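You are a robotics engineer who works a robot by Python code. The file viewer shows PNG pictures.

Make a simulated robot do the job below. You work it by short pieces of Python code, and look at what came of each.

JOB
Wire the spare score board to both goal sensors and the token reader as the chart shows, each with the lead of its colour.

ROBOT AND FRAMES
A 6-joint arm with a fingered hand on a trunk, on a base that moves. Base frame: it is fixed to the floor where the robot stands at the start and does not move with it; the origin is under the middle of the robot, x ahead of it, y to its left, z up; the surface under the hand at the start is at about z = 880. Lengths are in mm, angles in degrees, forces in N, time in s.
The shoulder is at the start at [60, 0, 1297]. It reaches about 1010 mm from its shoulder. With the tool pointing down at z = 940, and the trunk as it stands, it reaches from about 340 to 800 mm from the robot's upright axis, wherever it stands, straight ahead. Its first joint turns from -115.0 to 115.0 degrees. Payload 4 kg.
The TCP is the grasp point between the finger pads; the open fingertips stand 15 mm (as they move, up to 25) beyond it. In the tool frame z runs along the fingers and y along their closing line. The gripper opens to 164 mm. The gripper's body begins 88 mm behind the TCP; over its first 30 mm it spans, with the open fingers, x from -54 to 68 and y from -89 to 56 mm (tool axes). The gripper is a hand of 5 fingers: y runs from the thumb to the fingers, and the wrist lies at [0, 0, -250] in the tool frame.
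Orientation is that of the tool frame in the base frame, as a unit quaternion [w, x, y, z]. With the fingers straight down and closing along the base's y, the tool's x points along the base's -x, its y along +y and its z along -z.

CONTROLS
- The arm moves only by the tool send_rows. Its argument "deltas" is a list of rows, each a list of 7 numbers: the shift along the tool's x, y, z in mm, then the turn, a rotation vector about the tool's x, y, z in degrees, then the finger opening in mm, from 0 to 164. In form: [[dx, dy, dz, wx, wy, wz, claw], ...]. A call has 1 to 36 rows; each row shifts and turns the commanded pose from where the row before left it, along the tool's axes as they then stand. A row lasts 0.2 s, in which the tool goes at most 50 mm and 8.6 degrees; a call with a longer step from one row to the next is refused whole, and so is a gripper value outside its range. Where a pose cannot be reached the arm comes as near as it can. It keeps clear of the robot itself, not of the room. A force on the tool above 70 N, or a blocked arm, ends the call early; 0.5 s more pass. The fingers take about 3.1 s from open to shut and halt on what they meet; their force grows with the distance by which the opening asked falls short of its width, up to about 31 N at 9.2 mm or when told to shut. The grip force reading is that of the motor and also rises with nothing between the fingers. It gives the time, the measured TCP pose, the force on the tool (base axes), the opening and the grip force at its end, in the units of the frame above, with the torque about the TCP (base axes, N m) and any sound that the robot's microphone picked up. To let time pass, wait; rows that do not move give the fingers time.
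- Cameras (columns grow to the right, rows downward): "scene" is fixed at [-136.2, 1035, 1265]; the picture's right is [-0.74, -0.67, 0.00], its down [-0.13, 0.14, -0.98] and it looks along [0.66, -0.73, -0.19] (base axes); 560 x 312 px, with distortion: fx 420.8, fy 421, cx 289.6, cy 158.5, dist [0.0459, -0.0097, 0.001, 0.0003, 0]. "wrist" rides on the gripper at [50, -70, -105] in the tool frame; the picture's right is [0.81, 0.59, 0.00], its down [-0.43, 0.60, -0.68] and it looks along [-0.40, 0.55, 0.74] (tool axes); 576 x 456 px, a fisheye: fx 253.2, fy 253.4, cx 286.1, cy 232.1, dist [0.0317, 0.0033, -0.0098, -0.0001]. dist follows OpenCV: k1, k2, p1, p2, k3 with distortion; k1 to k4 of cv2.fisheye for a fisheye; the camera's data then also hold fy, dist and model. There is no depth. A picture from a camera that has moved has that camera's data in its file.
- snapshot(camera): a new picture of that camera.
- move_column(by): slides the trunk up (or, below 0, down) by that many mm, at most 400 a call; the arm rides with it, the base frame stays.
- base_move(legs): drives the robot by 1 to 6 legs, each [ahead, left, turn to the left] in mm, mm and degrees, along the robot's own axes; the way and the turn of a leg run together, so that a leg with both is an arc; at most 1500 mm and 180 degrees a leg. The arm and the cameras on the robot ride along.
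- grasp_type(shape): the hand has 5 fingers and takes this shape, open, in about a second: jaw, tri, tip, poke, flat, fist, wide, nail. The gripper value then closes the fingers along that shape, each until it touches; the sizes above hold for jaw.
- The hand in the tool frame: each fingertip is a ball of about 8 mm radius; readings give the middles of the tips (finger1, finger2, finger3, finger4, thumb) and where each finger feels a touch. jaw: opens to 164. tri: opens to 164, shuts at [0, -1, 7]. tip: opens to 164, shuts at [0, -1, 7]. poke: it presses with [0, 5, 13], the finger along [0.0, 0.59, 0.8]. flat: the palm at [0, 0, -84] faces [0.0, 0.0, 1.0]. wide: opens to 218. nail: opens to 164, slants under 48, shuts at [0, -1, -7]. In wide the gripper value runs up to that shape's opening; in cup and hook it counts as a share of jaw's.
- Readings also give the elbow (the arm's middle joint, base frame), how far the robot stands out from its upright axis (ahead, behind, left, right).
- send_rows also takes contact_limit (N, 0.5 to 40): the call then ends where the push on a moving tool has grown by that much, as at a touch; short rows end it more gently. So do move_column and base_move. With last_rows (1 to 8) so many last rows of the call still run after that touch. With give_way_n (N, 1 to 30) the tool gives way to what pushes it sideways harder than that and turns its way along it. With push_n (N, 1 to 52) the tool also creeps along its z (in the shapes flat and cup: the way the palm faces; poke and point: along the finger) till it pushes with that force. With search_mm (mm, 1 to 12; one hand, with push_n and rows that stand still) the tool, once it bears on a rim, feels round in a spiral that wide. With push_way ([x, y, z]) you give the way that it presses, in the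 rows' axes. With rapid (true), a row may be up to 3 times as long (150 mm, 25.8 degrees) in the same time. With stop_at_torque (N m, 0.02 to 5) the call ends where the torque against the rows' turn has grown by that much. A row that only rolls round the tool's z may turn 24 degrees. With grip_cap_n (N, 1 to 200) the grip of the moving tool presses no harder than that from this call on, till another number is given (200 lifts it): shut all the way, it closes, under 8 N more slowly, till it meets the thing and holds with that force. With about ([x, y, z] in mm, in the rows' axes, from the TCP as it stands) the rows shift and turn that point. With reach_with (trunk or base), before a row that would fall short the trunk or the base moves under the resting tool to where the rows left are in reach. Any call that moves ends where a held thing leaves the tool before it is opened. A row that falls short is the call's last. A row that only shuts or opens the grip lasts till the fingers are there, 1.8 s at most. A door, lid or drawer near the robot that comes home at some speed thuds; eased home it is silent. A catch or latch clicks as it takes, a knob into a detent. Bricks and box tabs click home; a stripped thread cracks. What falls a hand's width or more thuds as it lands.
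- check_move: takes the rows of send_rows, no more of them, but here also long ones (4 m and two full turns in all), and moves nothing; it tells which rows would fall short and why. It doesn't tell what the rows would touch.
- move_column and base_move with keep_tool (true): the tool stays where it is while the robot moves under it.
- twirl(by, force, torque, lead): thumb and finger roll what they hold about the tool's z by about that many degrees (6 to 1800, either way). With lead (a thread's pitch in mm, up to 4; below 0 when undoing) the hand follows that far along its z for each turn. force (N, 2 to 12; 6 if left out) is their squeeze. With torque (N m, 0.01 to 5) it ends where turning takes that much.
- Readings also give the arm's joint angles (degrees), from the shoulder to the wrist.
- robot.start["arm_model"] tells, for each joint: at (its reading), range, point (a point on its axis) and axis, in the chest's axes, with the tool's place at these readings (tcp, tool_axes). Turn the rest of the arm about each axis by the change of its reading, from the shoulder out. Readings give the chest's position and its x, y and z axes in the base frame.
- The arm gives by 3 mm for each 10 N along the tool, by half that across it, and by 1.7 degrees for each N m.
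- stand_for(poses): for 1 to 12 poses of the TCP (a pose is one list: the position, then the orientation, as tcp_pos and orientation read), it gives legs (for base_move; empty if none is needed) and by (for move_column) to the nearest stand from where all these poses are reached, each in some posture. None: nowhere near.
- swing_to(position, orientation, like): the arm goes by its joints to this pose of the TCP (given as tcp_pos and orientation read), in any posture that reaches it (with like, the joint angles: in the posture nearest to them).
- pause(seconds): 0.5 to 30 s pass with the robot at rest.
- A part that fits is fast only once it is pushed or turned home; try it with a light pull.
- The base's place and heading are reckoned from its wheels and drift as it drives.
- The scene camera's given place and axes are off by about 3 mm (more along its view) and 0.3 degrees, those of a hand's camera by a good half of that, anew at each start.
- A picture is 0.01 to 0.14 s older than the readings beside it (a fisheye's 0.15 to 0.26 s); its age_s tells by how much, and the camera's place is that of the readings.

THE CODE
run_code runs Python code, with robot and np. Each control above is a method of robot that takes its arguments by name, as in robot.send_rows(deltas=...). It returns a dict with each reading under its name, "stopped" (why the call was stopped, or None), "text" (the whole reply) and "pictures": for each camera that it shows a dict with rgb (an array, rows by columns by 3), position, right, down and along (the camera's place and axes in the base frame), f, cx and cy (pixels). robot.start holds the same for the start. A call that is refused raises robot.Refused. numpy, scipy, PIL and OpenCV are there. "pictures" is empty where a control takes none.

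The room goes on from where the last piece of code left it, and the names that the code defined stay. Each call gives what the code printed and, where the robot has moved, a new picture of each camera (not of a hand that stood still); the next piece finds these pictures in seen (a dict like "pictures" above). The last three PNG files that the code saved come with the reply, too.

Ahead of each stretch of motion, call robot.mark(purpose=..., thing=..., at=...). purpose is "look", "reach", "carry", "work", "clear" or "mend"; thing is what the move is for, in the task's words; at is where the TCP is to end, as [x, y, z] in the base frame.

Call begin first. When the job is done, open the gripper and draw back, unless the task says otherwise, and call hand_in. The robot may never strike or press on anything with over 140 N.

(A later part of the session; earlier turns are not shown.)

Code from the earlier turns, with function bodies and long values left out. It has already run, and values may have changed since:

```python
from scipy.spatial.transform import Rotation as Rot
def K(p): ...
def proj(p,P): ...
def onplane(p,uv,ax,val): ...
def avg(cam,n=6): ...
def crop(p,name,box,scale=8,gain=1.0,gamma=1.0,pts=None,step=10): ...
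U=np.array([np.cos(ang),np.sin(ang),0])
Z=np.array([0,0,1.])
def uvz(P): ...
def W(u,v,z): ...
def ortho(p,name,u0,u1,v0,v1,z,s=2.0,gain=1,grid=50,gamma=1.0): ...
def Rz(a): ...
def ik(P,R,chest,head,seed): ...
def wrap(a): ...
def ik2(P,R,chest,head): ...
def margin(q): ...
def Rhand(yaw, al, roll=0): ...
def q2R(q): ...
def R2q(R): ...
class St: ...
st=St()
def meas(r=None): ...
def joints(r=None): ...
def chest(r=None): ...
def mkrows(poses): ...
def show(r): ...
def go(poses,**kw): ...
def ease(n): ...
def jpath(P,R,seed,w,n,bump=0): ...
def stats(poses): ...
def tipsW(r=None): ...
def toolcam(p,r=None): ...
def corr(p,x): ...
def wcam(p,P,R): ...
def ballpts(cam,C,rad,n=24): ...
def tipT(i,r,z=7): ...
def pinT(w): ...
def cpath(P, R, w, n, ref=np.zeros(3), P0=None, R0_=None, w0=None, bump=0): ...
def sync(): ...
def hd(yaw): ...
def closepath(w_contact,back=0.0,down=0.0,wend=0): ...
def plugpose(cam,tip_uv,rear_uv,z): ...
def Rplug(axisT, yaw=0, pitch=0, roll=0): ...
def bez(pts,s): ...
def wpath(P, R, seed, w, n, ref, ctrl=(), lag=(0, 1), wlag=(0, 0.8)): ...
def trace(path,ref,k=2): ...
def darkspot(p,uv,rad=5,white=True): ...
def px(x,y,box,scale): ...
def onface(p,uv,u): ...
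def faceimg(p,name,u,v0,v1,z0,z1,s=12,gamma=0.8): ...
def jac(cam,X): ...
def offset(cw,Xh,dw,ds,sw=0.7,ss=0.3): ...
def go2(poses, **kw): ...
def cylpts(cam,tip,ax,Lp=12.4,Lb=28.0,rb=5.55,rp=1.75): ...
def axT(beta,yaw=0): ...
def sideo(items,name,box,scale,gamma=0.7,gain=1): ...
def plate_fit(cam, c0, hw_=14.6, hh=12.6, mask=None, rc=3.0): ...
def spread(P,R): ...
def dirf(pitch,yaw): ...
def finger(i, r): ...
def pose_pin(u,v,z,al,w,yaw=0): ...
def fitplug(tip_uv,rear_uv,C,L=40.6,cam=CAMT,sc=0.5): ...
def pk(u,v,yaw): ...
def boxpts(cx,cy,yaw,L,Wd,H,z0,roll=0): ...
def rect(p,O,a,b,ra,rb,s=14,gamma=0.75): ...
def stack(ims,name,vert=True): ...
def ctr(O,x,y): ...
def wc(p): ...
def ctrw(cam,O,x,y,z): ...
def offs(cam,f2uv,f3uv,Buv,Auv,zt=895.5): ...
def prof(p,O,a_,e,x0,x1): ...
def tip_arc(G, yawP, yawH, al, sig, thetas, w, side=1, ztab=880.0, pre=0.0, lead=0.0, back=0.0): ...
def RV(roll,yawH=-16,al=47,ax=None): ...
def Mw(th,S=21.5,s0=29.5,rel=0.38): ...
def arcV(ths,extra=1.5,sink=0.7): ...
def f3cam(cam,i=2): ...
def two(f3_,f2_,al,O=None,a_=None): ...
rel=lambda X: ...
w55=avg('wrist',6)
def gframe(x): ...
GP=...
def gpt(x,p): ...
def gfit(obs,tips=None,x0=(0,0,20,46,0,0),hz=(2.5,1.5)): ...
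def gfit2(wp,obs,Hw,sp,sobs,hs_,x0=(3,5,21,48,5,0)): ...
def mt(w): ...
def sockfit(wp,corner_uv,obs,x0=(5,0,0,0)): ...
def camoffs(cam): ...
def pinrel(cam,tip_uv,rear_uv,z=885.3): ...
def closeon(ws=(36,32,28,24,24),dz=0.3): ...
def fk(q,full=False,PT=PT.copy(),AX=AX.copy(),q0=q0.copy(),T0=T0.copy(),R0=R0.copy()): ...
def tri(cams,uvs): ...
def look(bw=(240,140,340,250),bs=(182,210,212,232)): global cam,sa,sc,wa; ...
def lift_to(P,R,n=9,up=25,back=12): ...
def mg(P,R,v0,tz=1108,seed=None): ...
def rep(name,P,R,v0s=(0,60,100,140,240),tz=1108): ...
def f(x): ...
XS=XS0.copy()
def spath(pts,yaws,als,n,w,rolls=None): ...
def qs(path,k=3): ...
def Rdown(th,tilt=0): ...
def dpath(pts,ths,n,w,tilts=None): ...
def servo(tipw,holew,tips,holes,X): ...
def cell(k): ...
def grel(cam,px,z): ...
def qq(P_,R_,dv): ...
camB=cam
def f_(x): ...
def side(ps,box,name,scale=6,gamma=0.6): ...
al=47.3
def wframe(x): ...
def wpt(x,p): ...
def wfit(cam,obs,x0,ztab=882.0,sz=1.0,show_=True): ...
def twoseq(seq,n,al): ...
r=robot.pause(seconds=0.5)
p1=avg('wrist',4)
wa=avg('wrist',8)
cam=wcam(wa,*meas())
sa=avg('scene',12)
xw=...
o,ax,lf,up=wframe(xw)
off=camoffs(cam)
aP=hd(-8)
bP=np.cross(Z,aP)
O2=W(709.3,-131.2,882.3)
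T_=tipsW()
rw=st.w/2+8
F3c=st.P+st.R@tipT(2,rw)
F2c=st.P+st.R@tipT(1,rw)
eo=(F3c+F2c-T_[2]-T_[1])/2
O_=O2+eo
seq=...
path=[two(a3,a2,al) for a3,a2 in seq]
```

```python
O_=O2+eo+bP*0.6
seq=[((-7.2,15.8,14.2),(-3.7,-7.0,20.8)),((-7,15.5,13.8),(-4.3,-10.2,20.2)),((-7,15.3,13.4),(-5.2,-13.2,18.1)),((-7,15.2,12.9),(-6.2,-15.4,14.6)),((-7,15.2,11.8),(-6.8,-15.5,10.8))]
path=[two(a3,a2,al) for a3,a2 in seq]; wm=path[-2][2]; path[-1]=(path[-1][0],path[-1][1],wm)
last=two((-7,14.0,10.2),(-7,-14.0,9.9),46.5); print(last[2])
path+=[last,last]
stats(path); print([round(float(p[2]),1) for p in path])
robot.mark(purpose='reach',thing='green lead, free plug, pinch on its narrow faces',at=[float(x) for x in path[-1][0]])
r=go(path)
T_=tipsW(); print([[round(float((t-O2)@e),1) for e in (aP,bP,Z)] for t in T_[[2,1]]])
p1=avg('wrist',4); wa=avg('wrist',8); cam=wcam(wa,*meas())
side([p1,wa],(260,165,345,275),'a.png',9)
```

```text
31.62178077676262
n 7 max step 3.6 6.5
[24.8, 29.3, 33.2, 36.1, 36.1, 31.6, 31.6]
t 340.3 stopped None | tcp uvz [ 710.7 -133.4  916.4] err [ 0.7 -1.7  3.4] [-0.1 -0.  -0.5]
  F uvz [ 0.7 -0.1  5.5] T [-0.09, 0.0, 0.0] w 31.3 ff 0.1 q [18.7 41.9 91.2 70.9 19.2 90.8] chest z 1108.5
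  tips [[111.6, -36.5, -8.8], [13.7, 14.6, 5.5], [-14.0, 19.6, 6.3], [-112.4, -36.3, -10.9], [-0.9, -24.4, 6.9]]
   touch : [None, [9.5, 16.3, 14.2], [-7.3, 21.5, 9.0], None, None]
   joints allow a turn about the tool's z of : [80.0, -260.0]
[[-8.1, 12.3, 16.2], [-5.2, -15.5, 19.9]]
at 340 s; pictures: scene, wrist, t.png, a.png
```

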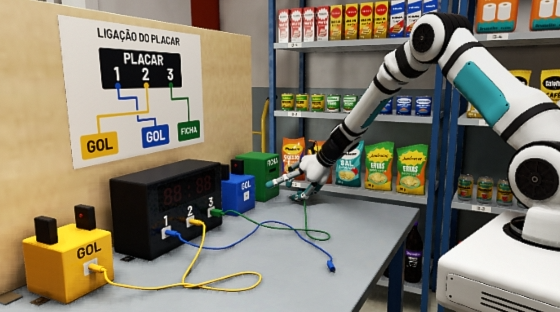

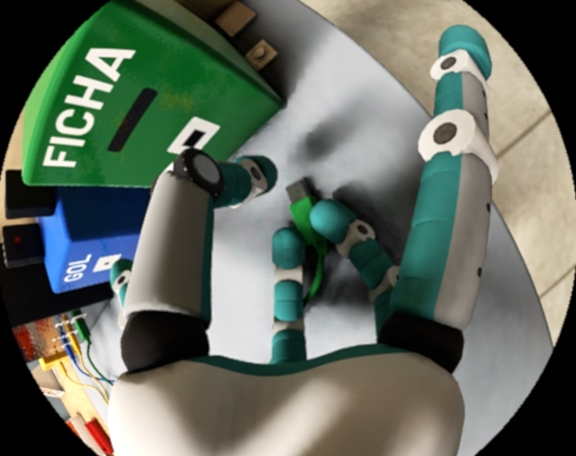

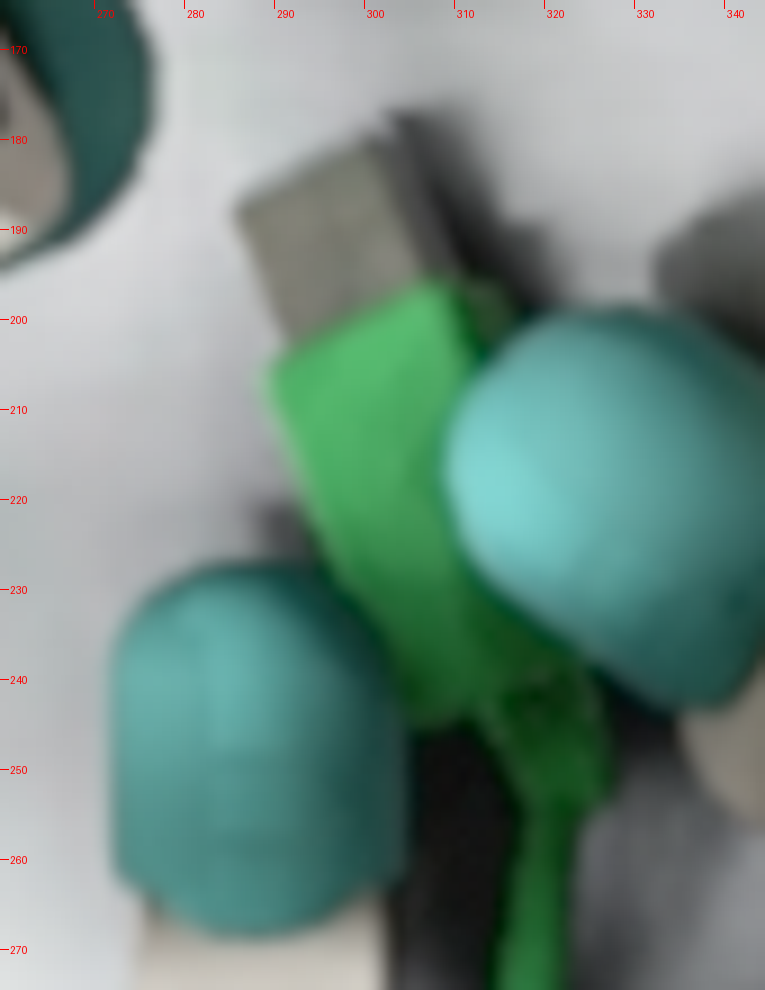

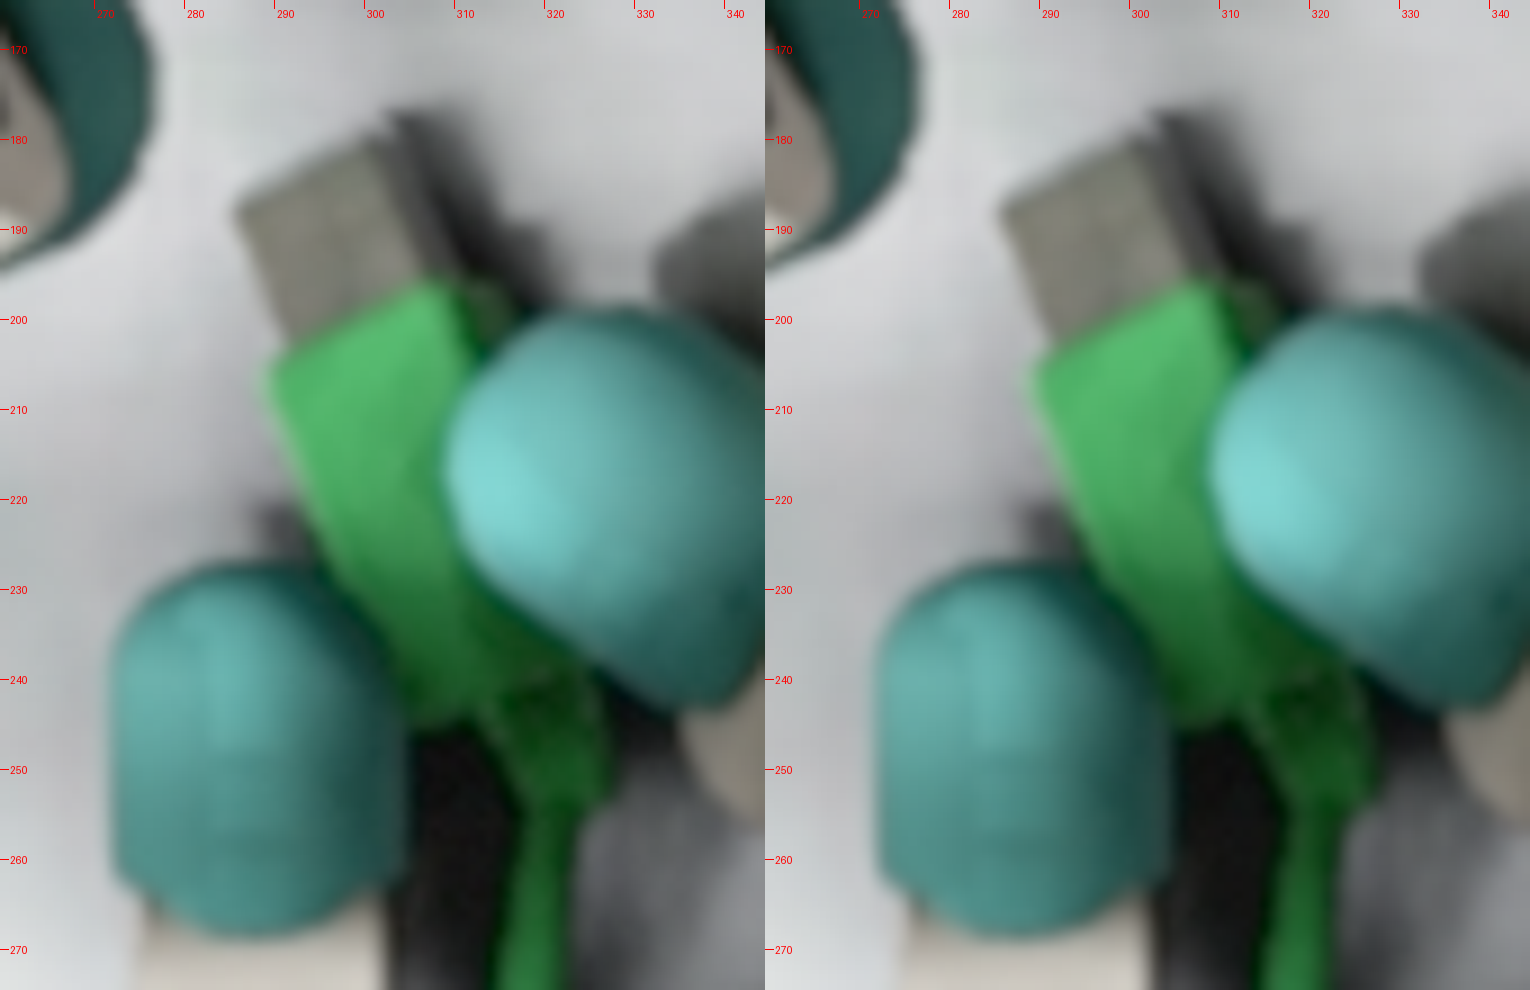

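```python
xw=wfit(cam,{'FL':(288.7,205),'FR':(309,195),'RL':(305.5,246),'NR':(301.5,179.5),'NL':(285.5,187.5),'N0L':(291.5,203),'N0R':(307,195.5),'FRb':(315,195),'REL':(321,254)},[723,-135,891,-8,0,0])
o,ax,lf,up=wframe(xw); off=camoffs(cam); print(uvz(off).round(1))
for nm,(l,u_) in dict(LB=(7.15,-6.4),LT=(7.15,6.4),RT=(-7.15,6.4),RB=(-7.15,-6.4)).items():
    X=o-20*ax+lf*l+up*u_-off; print(nm,[round(float((X-O2)@e),1) for e in (aP,bP,Z)])
rw=st.w/2+8; F3c=st.P+st.R@tipT(2,rw); F2c=st.P+st.R@tipT(1,rw); print('cmd',[[round(float((t-O2)@e),1) for e in (aP,bP,Z)] for t in (F3c,F2c)])
```

```text
shoulder [ 720.5 -138.4  891.4] yaw,pitch,roll [-14.9   3.8   4.1] cost 17.6 sd [0.3 0.4 1.  0.9 2.  2.9]
centre [ 708.3 -134.1  890.5] tips in plug axes [[-8.7, 14.9, 7.5], [-2.3, -12.0, 12.8]]
[-0.7 -0.8  0. ]
LB [-5.8, 5.2, 1.9]
LT [-6.7, 4.4, 14.7]
RT [-8.4, -9.8, 13.6]
RB [-7.4, -9.0, 0.9]
cmd [[-8.4, 13.8, 12.5], [-8.4, -14.2, 12.2]]
at 340 s; pictures: w.png
```

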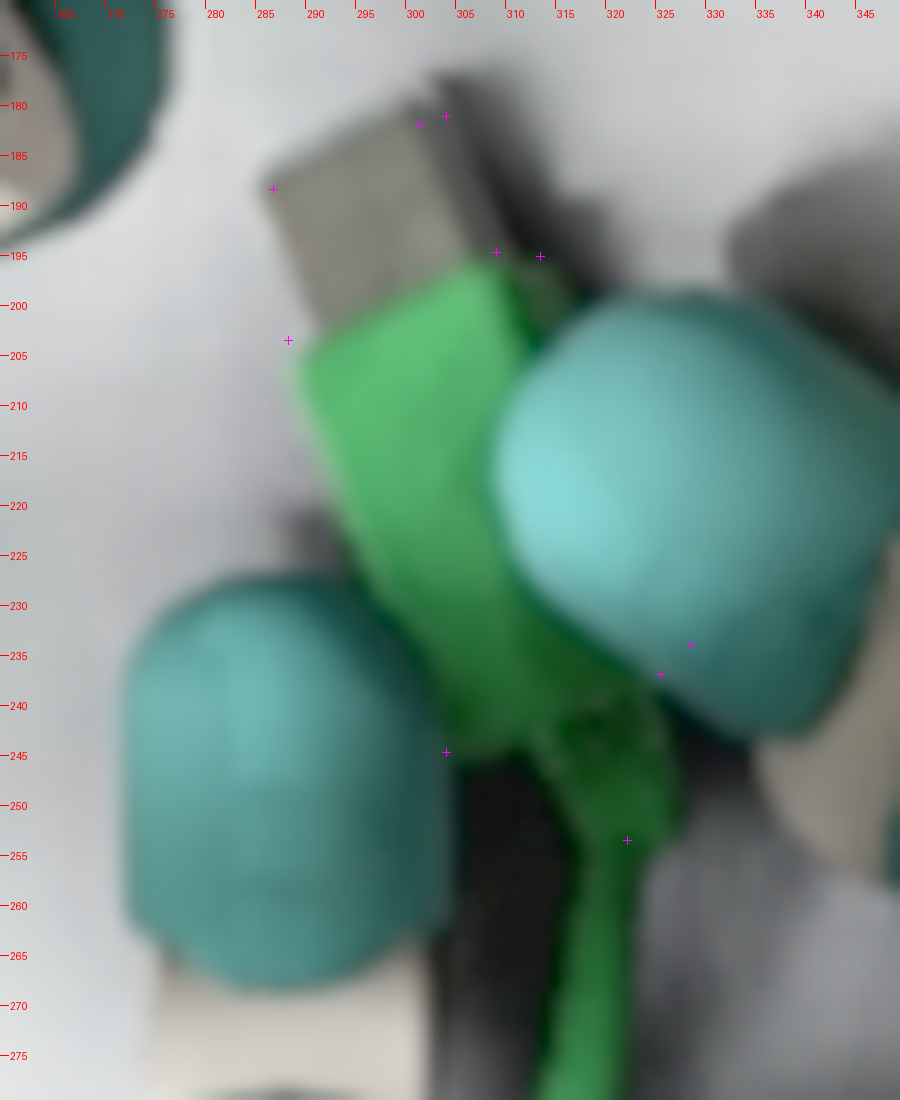

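```python
O_=O2.copy()
seq=[((-8,13.6,14),(-8.3,-16.3,16.3)),((-7.4,13.2,14.8),(-8.2,-19.0,17.6)),((-6.9,13,13.6),(-8.2,-20.4,14.8)),((-6.8,13,12.2),(-8.2,-20.4,11.9)),((-6.8,13,11),(-8.2,-20.4,10.3))]
path=[two(a3,a2,46.5) for a3,a2 in seq]; wm=path[2][2]; path=[(p,r_,w_ if i<2 else wm) for i,(p,r_,w_) in enumerate(path)]
stats(path); print([round(float(p[2]),1) for p in path])
robot.mark(purpose='reach',thing='green lead, free plug, pinch on its narrow faces',at=[float(x) for x in path[-1][0]])
r=go(path)
T_=tipsW(); print([[round(float((t-O2)@e),1) for e in (aP,bP,Z)] for t in T_[[2,1]]])
p1=avg('wrist',4); wa=avg('wrist',8); cam=wcam(wa,*meas())
side([p1,wa],(260,165,345,275),'a.png',9)
```

```text
n 5 max step 3.9 5.0
[35.0, 39.0, 40.9, 40.9, 40.9]
t 341.6 stopped None | tcp uvz [ 713.3 -137.7  913.9] err [ 0.4 -1.3  0. ] [-0.1 -0.3 -0.3]
  F uvz [ 0.1 -0.1  0.3] T [0.01, 0.04, 0.02] w 39.9 ff 0.1 q [18.5 42.1 91.1 71.9 17.9 92.1] chest z 1108.4
  tips [[112.8, -37.0, -11.1], [17.0, 22.4, 7.2], [-16.9, 22.7, 6.8], [-112.4, -36.3, -10.9], [-0.2, -28.4, 6.7]]
   joints allow a turn about the tool's z of : [80.0, -260.0]
[[-6.0, 12.0, 11.3], [-7.1, -21.9, 10.6]]
at 342 s; pictures: scene, wrist, t.png, a.png
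```

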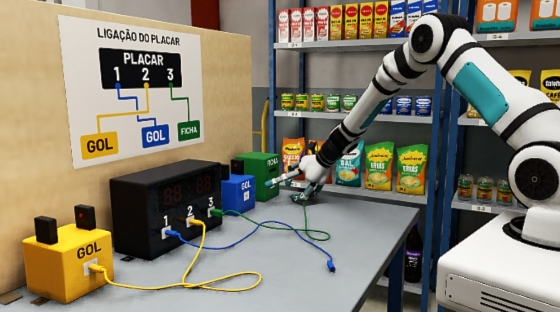

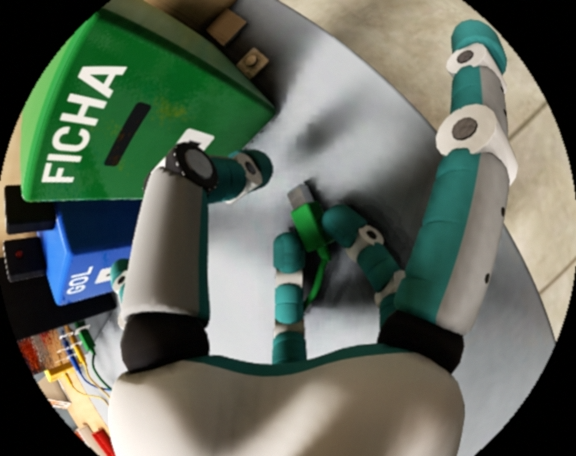

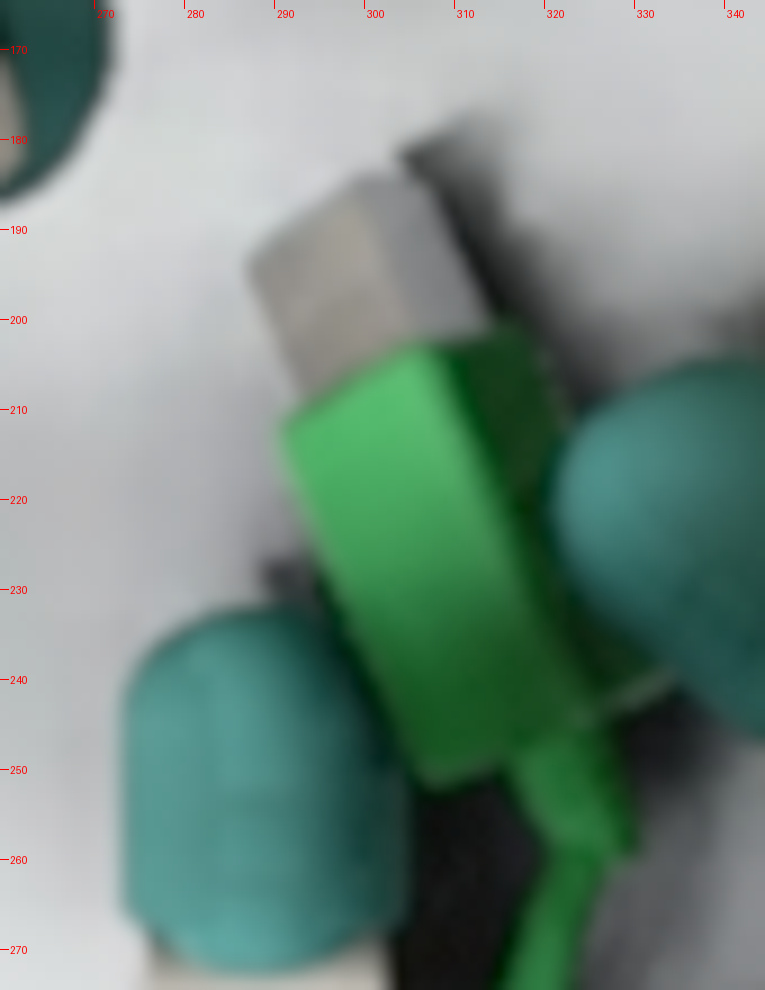

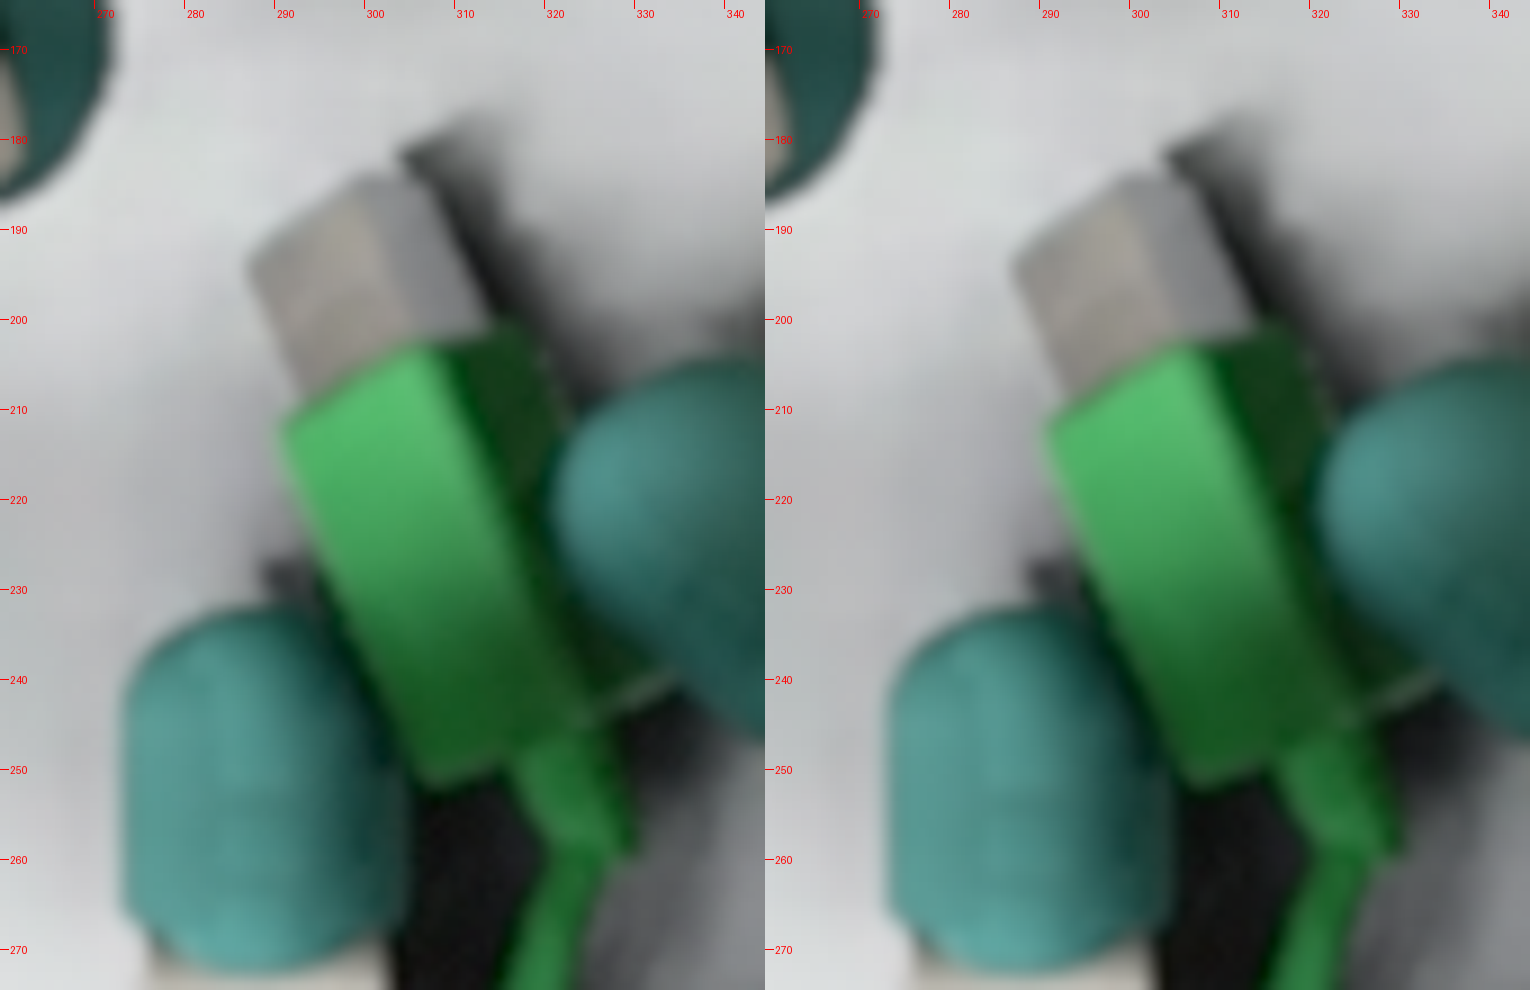

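```python
xw=wfit(cam,{'FL':(290.3,211.5),'FR':(307.5,202),'RL':(307,252.5),'RR':(325,245),'NR':(299.5,187),'NL':(286.7,194),'N0L':(293.3,209),'N0R':(305.7,202.5),'FRb':(317,199.5),'REL':(325.5,259.5)},[721,-138,891,-13,0,-18],show_=False)
if xw[5]>-30:
    seq=[((-6.8,12.6,10.2),(-8.2,-18.4,11.2)),((-6.9,11.8,9.8),(-8.2,-16.3,10.4)),((-6.9,11.8,9.6),(-8.2,-16.3,9.6))]
    path=[two(a3,a2,46.5) for a3,a2 in seq]; print([round(float(p[2]),1) for p in path]); path[2]=(path[2][0],path[2][1],path[1][2])
    r=go(path+[path[-1]])
    T_=tipsW(); print([[round(float((t-O2)@e),1) for e in (aP,bP,Z)] for t in T_[[2,1]]])
    p1=avg('wrist',4); wa=avg('wrist',8); cam=wcam(wa,*meas()); sa=avg('scene',12); sc=corr(sa,XS)
    side([p1,wa],(260,165,345,275),'a.png',9)
```

```text
shoulder [ 718.9 -142.3  891.4] yaw,pitch,roll [-15.1   3.4 -13.3] cost 8.0 sd [0.2 0.4 0.9 0.8 1.7 2.3]
centre [ 706.6 -138.   890.6] tips in plug axes [[-6.4, 17.2, 7.5], [-3.4, -15.5, -1.1]]
[36.8, 31.9, 31.8]
t 342.9 stopped None | tcp uvz [ 712.3 -134.   909. ] err [ 1.7  0.1 -1.3] [-0.1  0.1 -0. ]
  F uvz [0.2 0.  0.2] T [-0.03, 0.03, -0.02] w 30.8 ff 0.1 q [18.  42.  91.8 72.5 16.5 90.8] chest z 1108.4
  tips [[112.2, -35.1, -10.1], [15.2, 19.4, 6.8], [-15.1, 19.5, 6.4], [-112.1, -36.7, -10.4], [-0.5, -24.1, 7.3]]
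   touch : [None, [9.3, 19.9, 7.9], None, None, None]
   joints allow a turn about the tool's z of : [80.0, -260.0]
[[-5.7, 13.1, 8.6], [-6.8, -17.2, 8.5]]
at 345 s; pictures: scene, wrist, t.png, a.png
```

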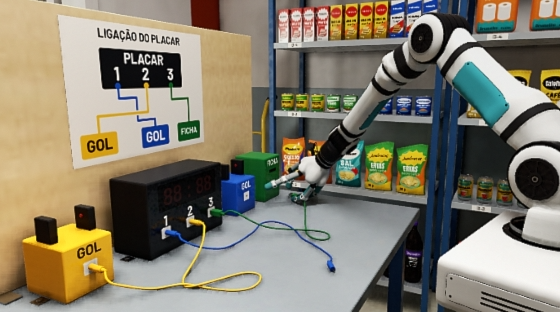

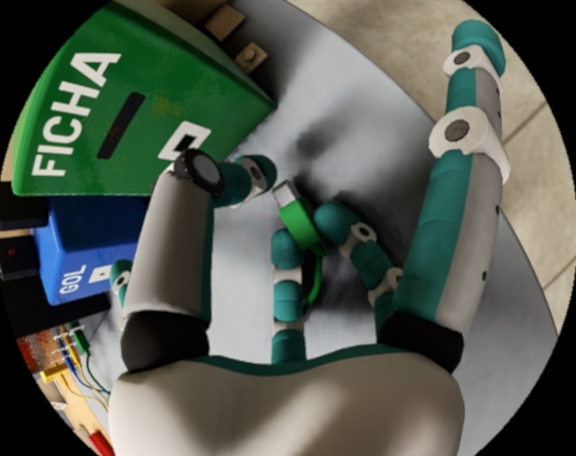

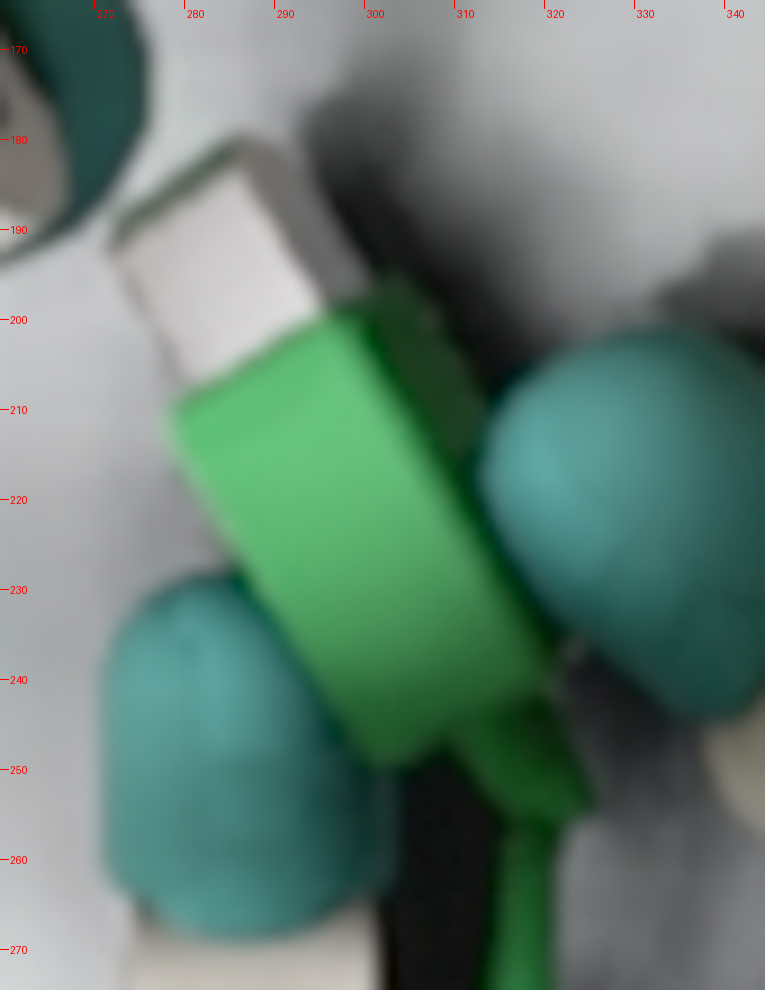

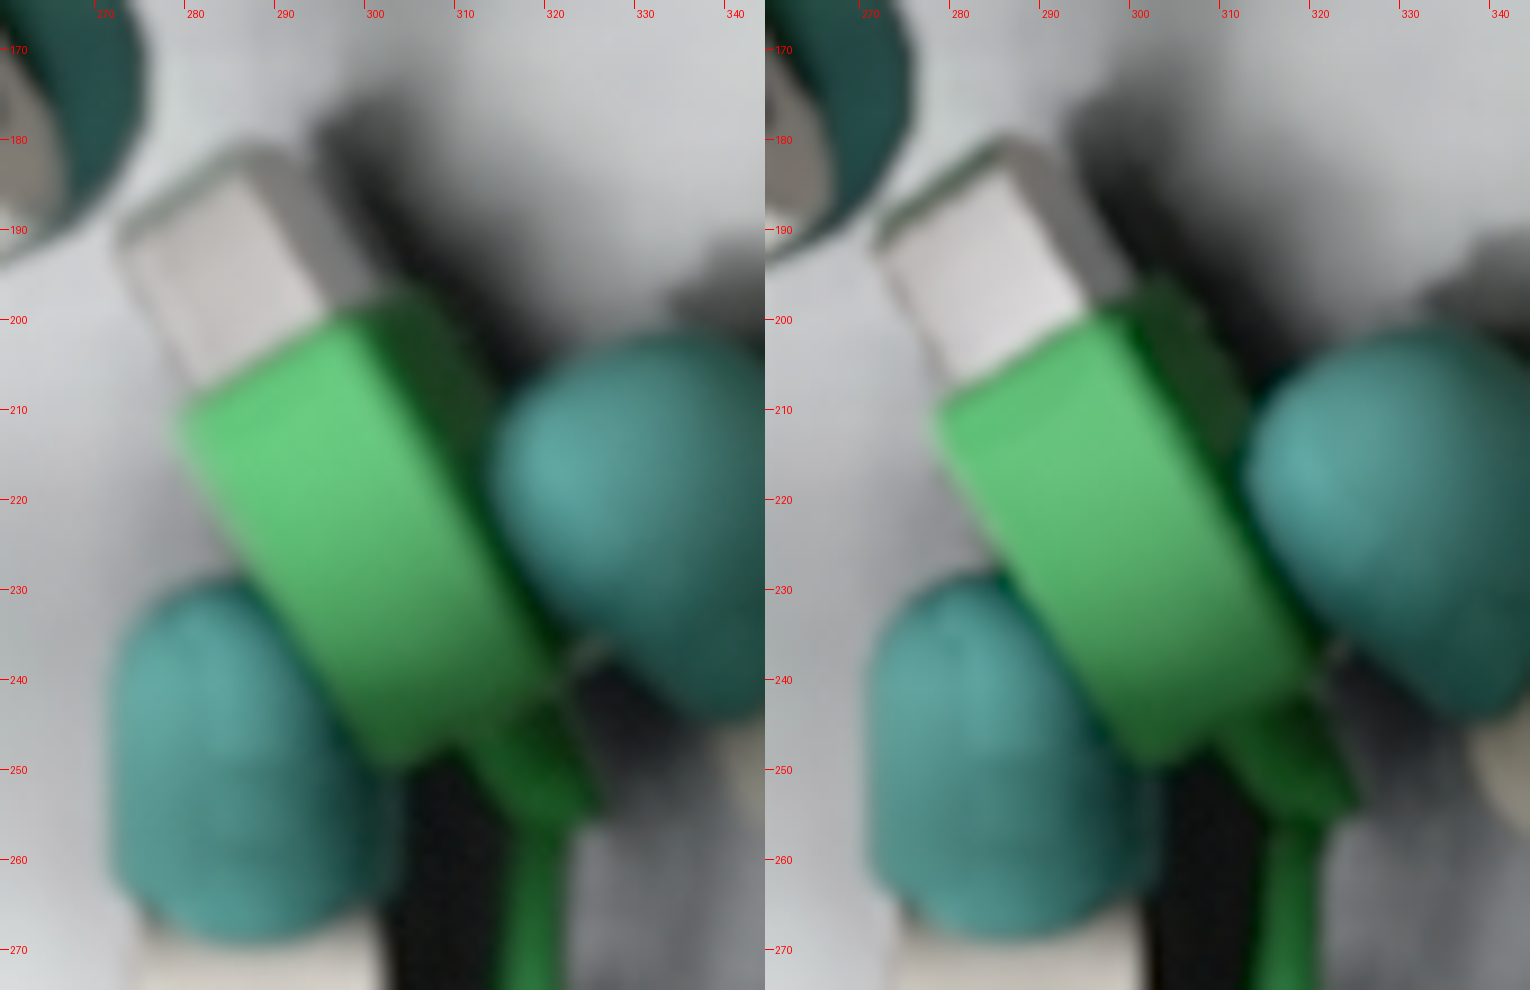

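```python
wa=avg('wrist',8); cam=wcam(wa,*meas()); sa=avg('scene',20); sc=corr(sa,XS)
obs={'FL':(277.8,210),'FR':(299,198),'RL':(301,250.5),'RR':(321,240.5),'NR':(286,182.5),'NL':(271.7,192),'N0L':(281,208.3),'N0R':(295.7,199.3),'FRb':(304.5,194.5),'REL':(320.5,255.5)}
xw=wfit(cam,obs,[721,-134,893,-10,10,0],ztab=None)
T_=tipsW(); print(proj(sc,T_[2]).round(1))
crop(sa,'s.png',(278,182,316,210),scale=30,gamma=0.7,step=2,pts=np.vstack([proj(sc,wpt(xw,GP[k])) for k in ('NL','NLm','FL','RL')]+[proj(sc,T_[2])]))
side([w55,wa],(260,165,345,275),'a.png',8)
```

```text
shoulder [ 720.6 -138.1  900.4] yaw,pitch,roll [-11.9  14.5  -2.2] cost 10.4 sd [0.4 0.5 1.5 0.8 2.  2.3]
centre [ 708.6 -134.6  897. ] tips in plug axes [[-7.9, 16.3, -3.6], [-7.0, -13.9, -5.2]]
[[294.3 197.4]]
at 345 s; pictures: s.png, t.png, a.png
```

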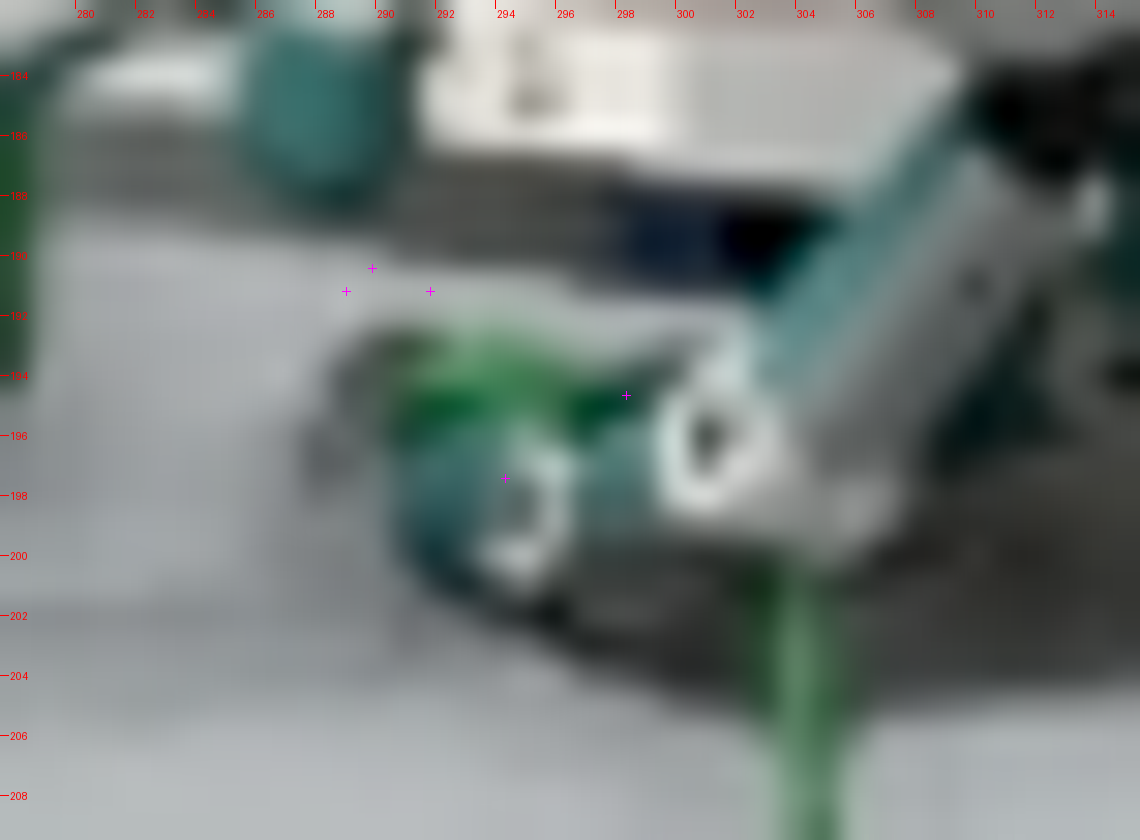

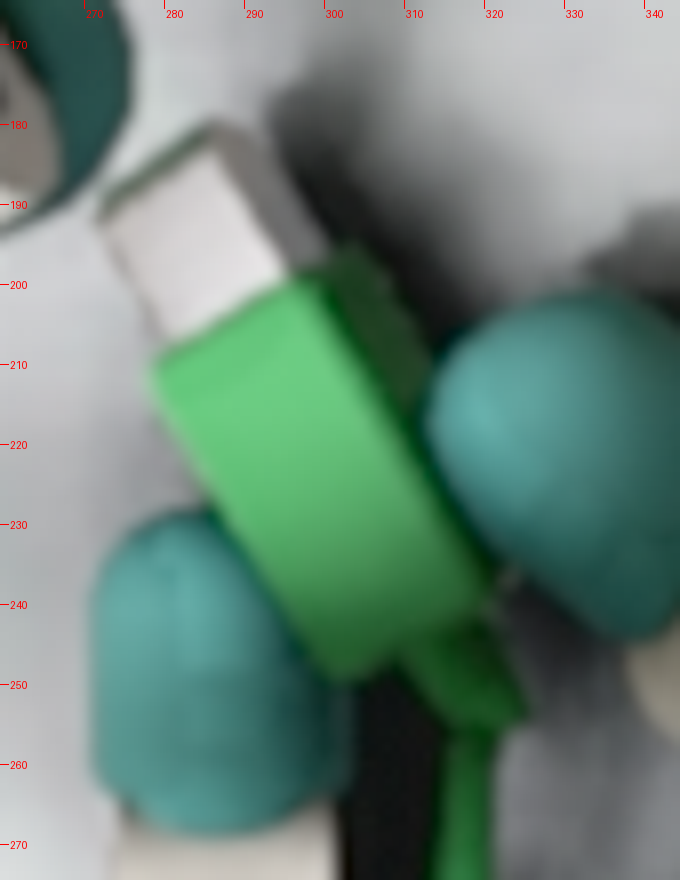

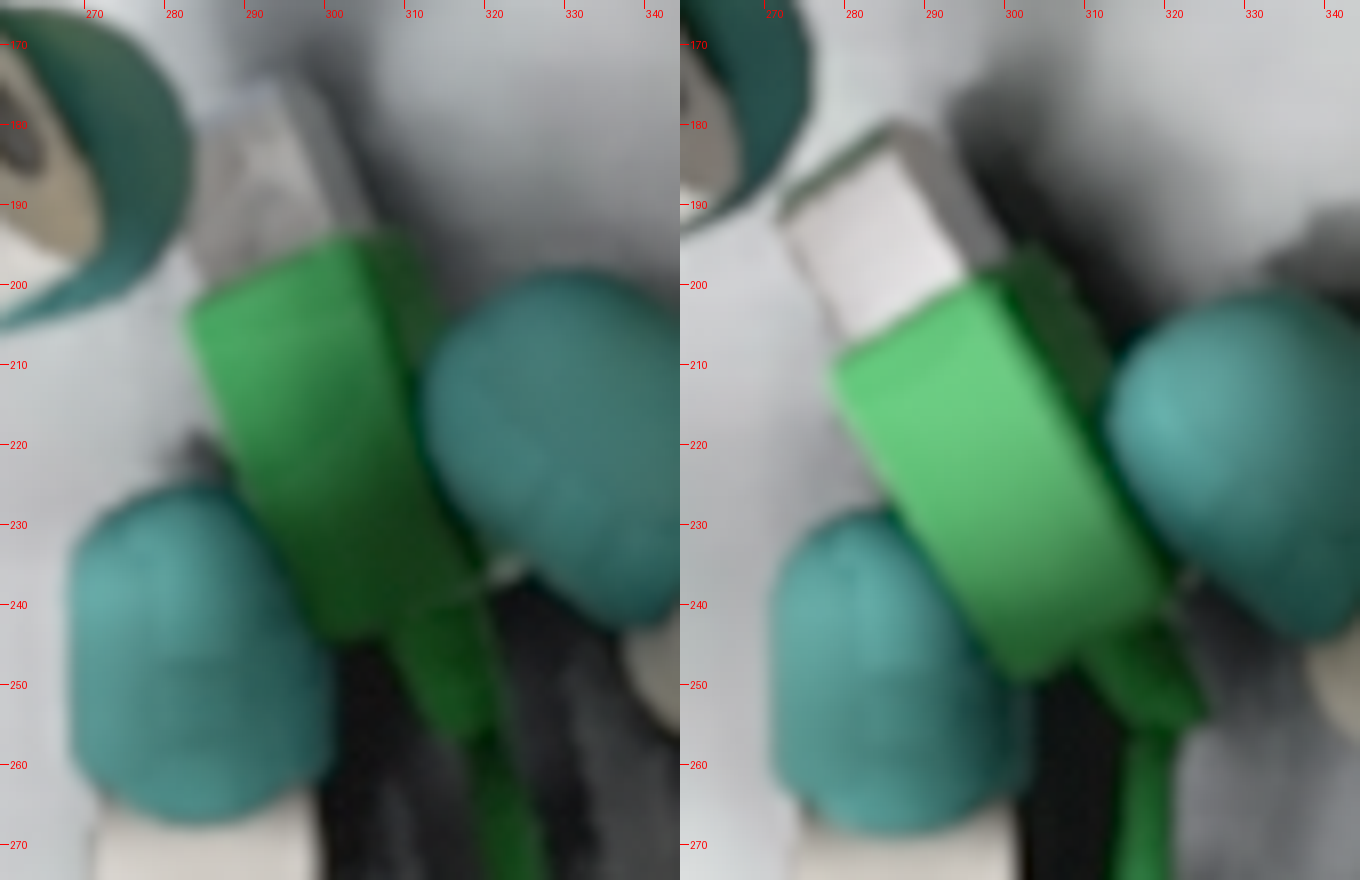

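```python
crop(camB,'a.png',(215,70,365,160),scale=9,gamma=0.8,step=5)
crop(sa,'s.png',(260,172,285,196),scale=35,gamma=0.9,step=2)
print([uvz(x).round(1) for x in onplane(camB,[(228,147),(352,94)],2,882)])
print(uvz(camB['position']).round(1))
```

```text
[array([795.5, -57.4, 882. ]), array([ 788.8, -166.2,  882. ])]
[ 697.7 -162.7 1051.3]
at 345 s; pictures: a.png, s.png
```

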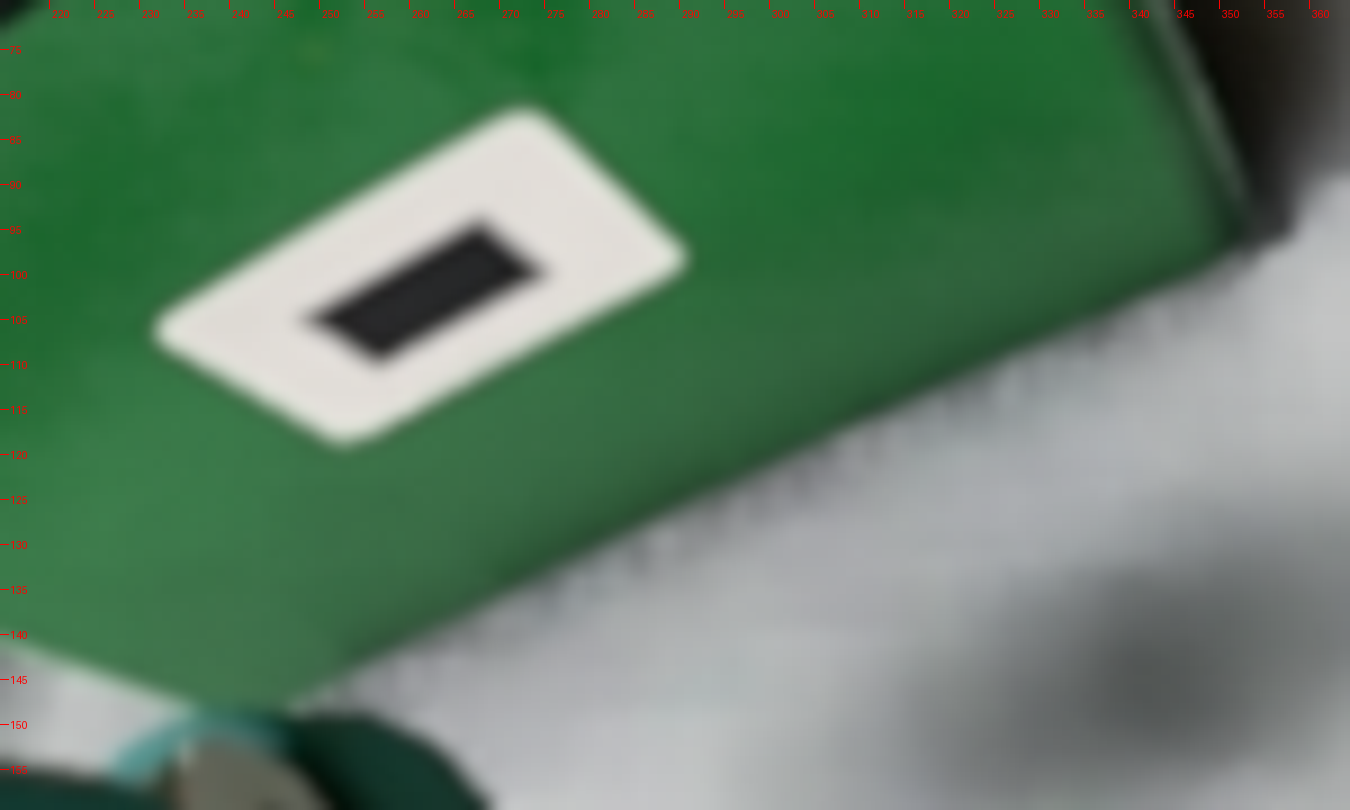

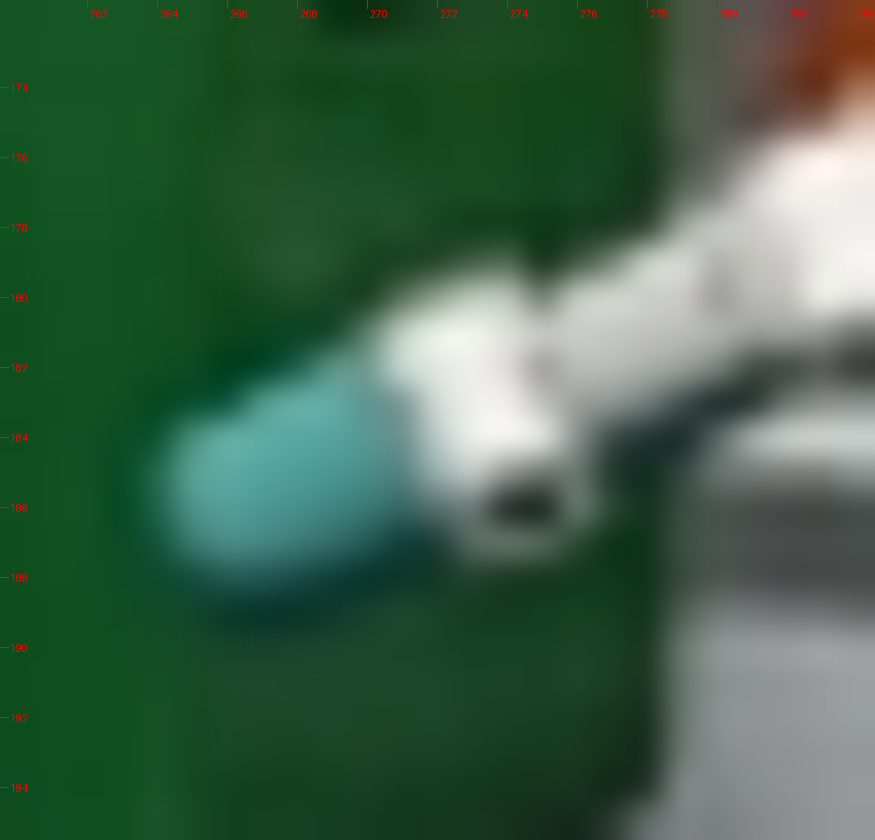

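```python
print([uvz(x).round(1) for x in onplane(camB,[(243,148.5),(300,121.5),(351,97)],2,882)])
hp=[(247.5,105),(268,93.3),(275.5,99.7),(256.5,110.3)]; pp=[(229.5,106),(272.5,80),(292.5,98),(252.5,120)]
for uf in (784,786,788):
    H=onface(camB,hp,uf); Pl=onface(camB,pp,uf); print(uf,uvz(H.mean(0)).round(1),[uvz(x)[1:].round(1).tolist() for x in H],[uvz(x)[1:].round(1).tolist() for x in Pl],proj(sc,H.mean(0)).round(1))
X,res=tri([camB,sc],[np.mean(hp,0),(272.3,183.4)]); print(uvz(X).round(1),res)
print(uvz(onplane(cam,[(205,131)],2,930)).round(1))
```

```text
[array([787.2, -70.9, 882. ]), array([ 785.5, -123. ,  882. ]), array([ 786.9, -164.6,  882. ])]
784 [ 784.  -116.9  929.5] [[-109.8, 934.3], [-123.9, 934.2], [-123.9, 924.8], [-110.2, 924.7]] [[-102.7, 942.6], [-131.5, 942.9], [-132.2, 917.8], [-102.3, 917.2]] [[272.3 182.7]]
786 [ 786.  -115.8  926.7] [[-108.5, 931.6], [-123.0, 931.5], [-123.0, 921.9], [-108.9, 921.8]] [[-101.3, 940.0], [-130.8, 940.4], [-131.5, 914.8], [-100.9, 914.1]] [[271.6 183.6]]
788 [ 788.  -114.8  923.9] [[-107.3, 928.9], [-122.1, 928.8], [-122.0, 919.0], [-107.7, 918.8]] [[-99.9, 937.5], [-130.1, 937.9], [-130.8, 911.7], [-99.5, 911.0]] [[270.9 184.4]]
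[ 784.5 -116.6  927.7] [array([0.8, 0.8]), array([-0.2, -0.1])]
[[ 775.4 -132.4  930. ]]
at 345 s; pictures: none, as the robot has not moved
```

```python
HG=W(785,-116.3,928)
def mt(w): return np.array([0,0.809*(w/2+8)+max(0,(31.8-w))*0.0,6.9])
a=st.P+st.R@mt(st.w); R1=Rhand(1.5,42); b=W(741.5,-116.3,920.0); rv=Rot.from_matrix(R1@st.R.T).as_rotvec(); path=[]
ws=[28.5,28.5,28.5,25.2,25.2,22,22,22]
for s_,w_ in zip(ease(8),ws):
    R_=Rot.from_rotvec(rv*s_).as_matrix()@st.R
    path.append((bez([a,a+Z*20+U*2,b-U*14,b],s_)-R_@mt(w_),R_,w_))
stats(path); qs(path,4)
robot.mark(purpose='carry',thing='green lead plug to the token reader',at=[float(x) for x in path[-1][0]])
r=go(path+[path[-1]])
p1=avg('wrist',3); look(bw=(240,140,340,270),bs=(262,172,296,198))
side([p1,wa],(240,135,340,270),'w.png',7)
```

```text
n 8 max step 9.9 2.2
[19. 42. 90. 73. 22. 86.] 57 0.0
[19. 45. 85. 74. 27. 82.] 54 0.0
least 54
t 346.9 stopped None | tcp uvz [ 746.7 -117.8  935.1] err [ 0.  -1.6 -0.9] [ 0.2 -0.3 -0.1]
  F uvz [0.5 0.6 0.4] T [-0.02, 0.02, 0.04] w 21.2 ff 3.7 q [18.7 44.4 85.6 74.6 27.2 81.5] chest z 1108.4
  tips [[100.0, -32.5, -1.0], [14.5, 11.5, 5.9], [-13.2, 9.5, 5.0], [-89.7, -29.2, 5.0], [0.4, -10.1, 1.4]]
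   touch : [None, [8.7, 10.6, 6.1], [-8.3, 9.8, 5.3], None, [-0.5, -6.0, 7.6]]
   joints allow a turn about the tool's z of : [90.0, -250.0]
[array([ 743.8, -132.3,  922.6]), array([ 743.8, -104.6,  924.7]), array([ 754.5, -118. ,  941.7])]
at 348 s; pictures: scene, wrist, s.png, t.png, w.png
```

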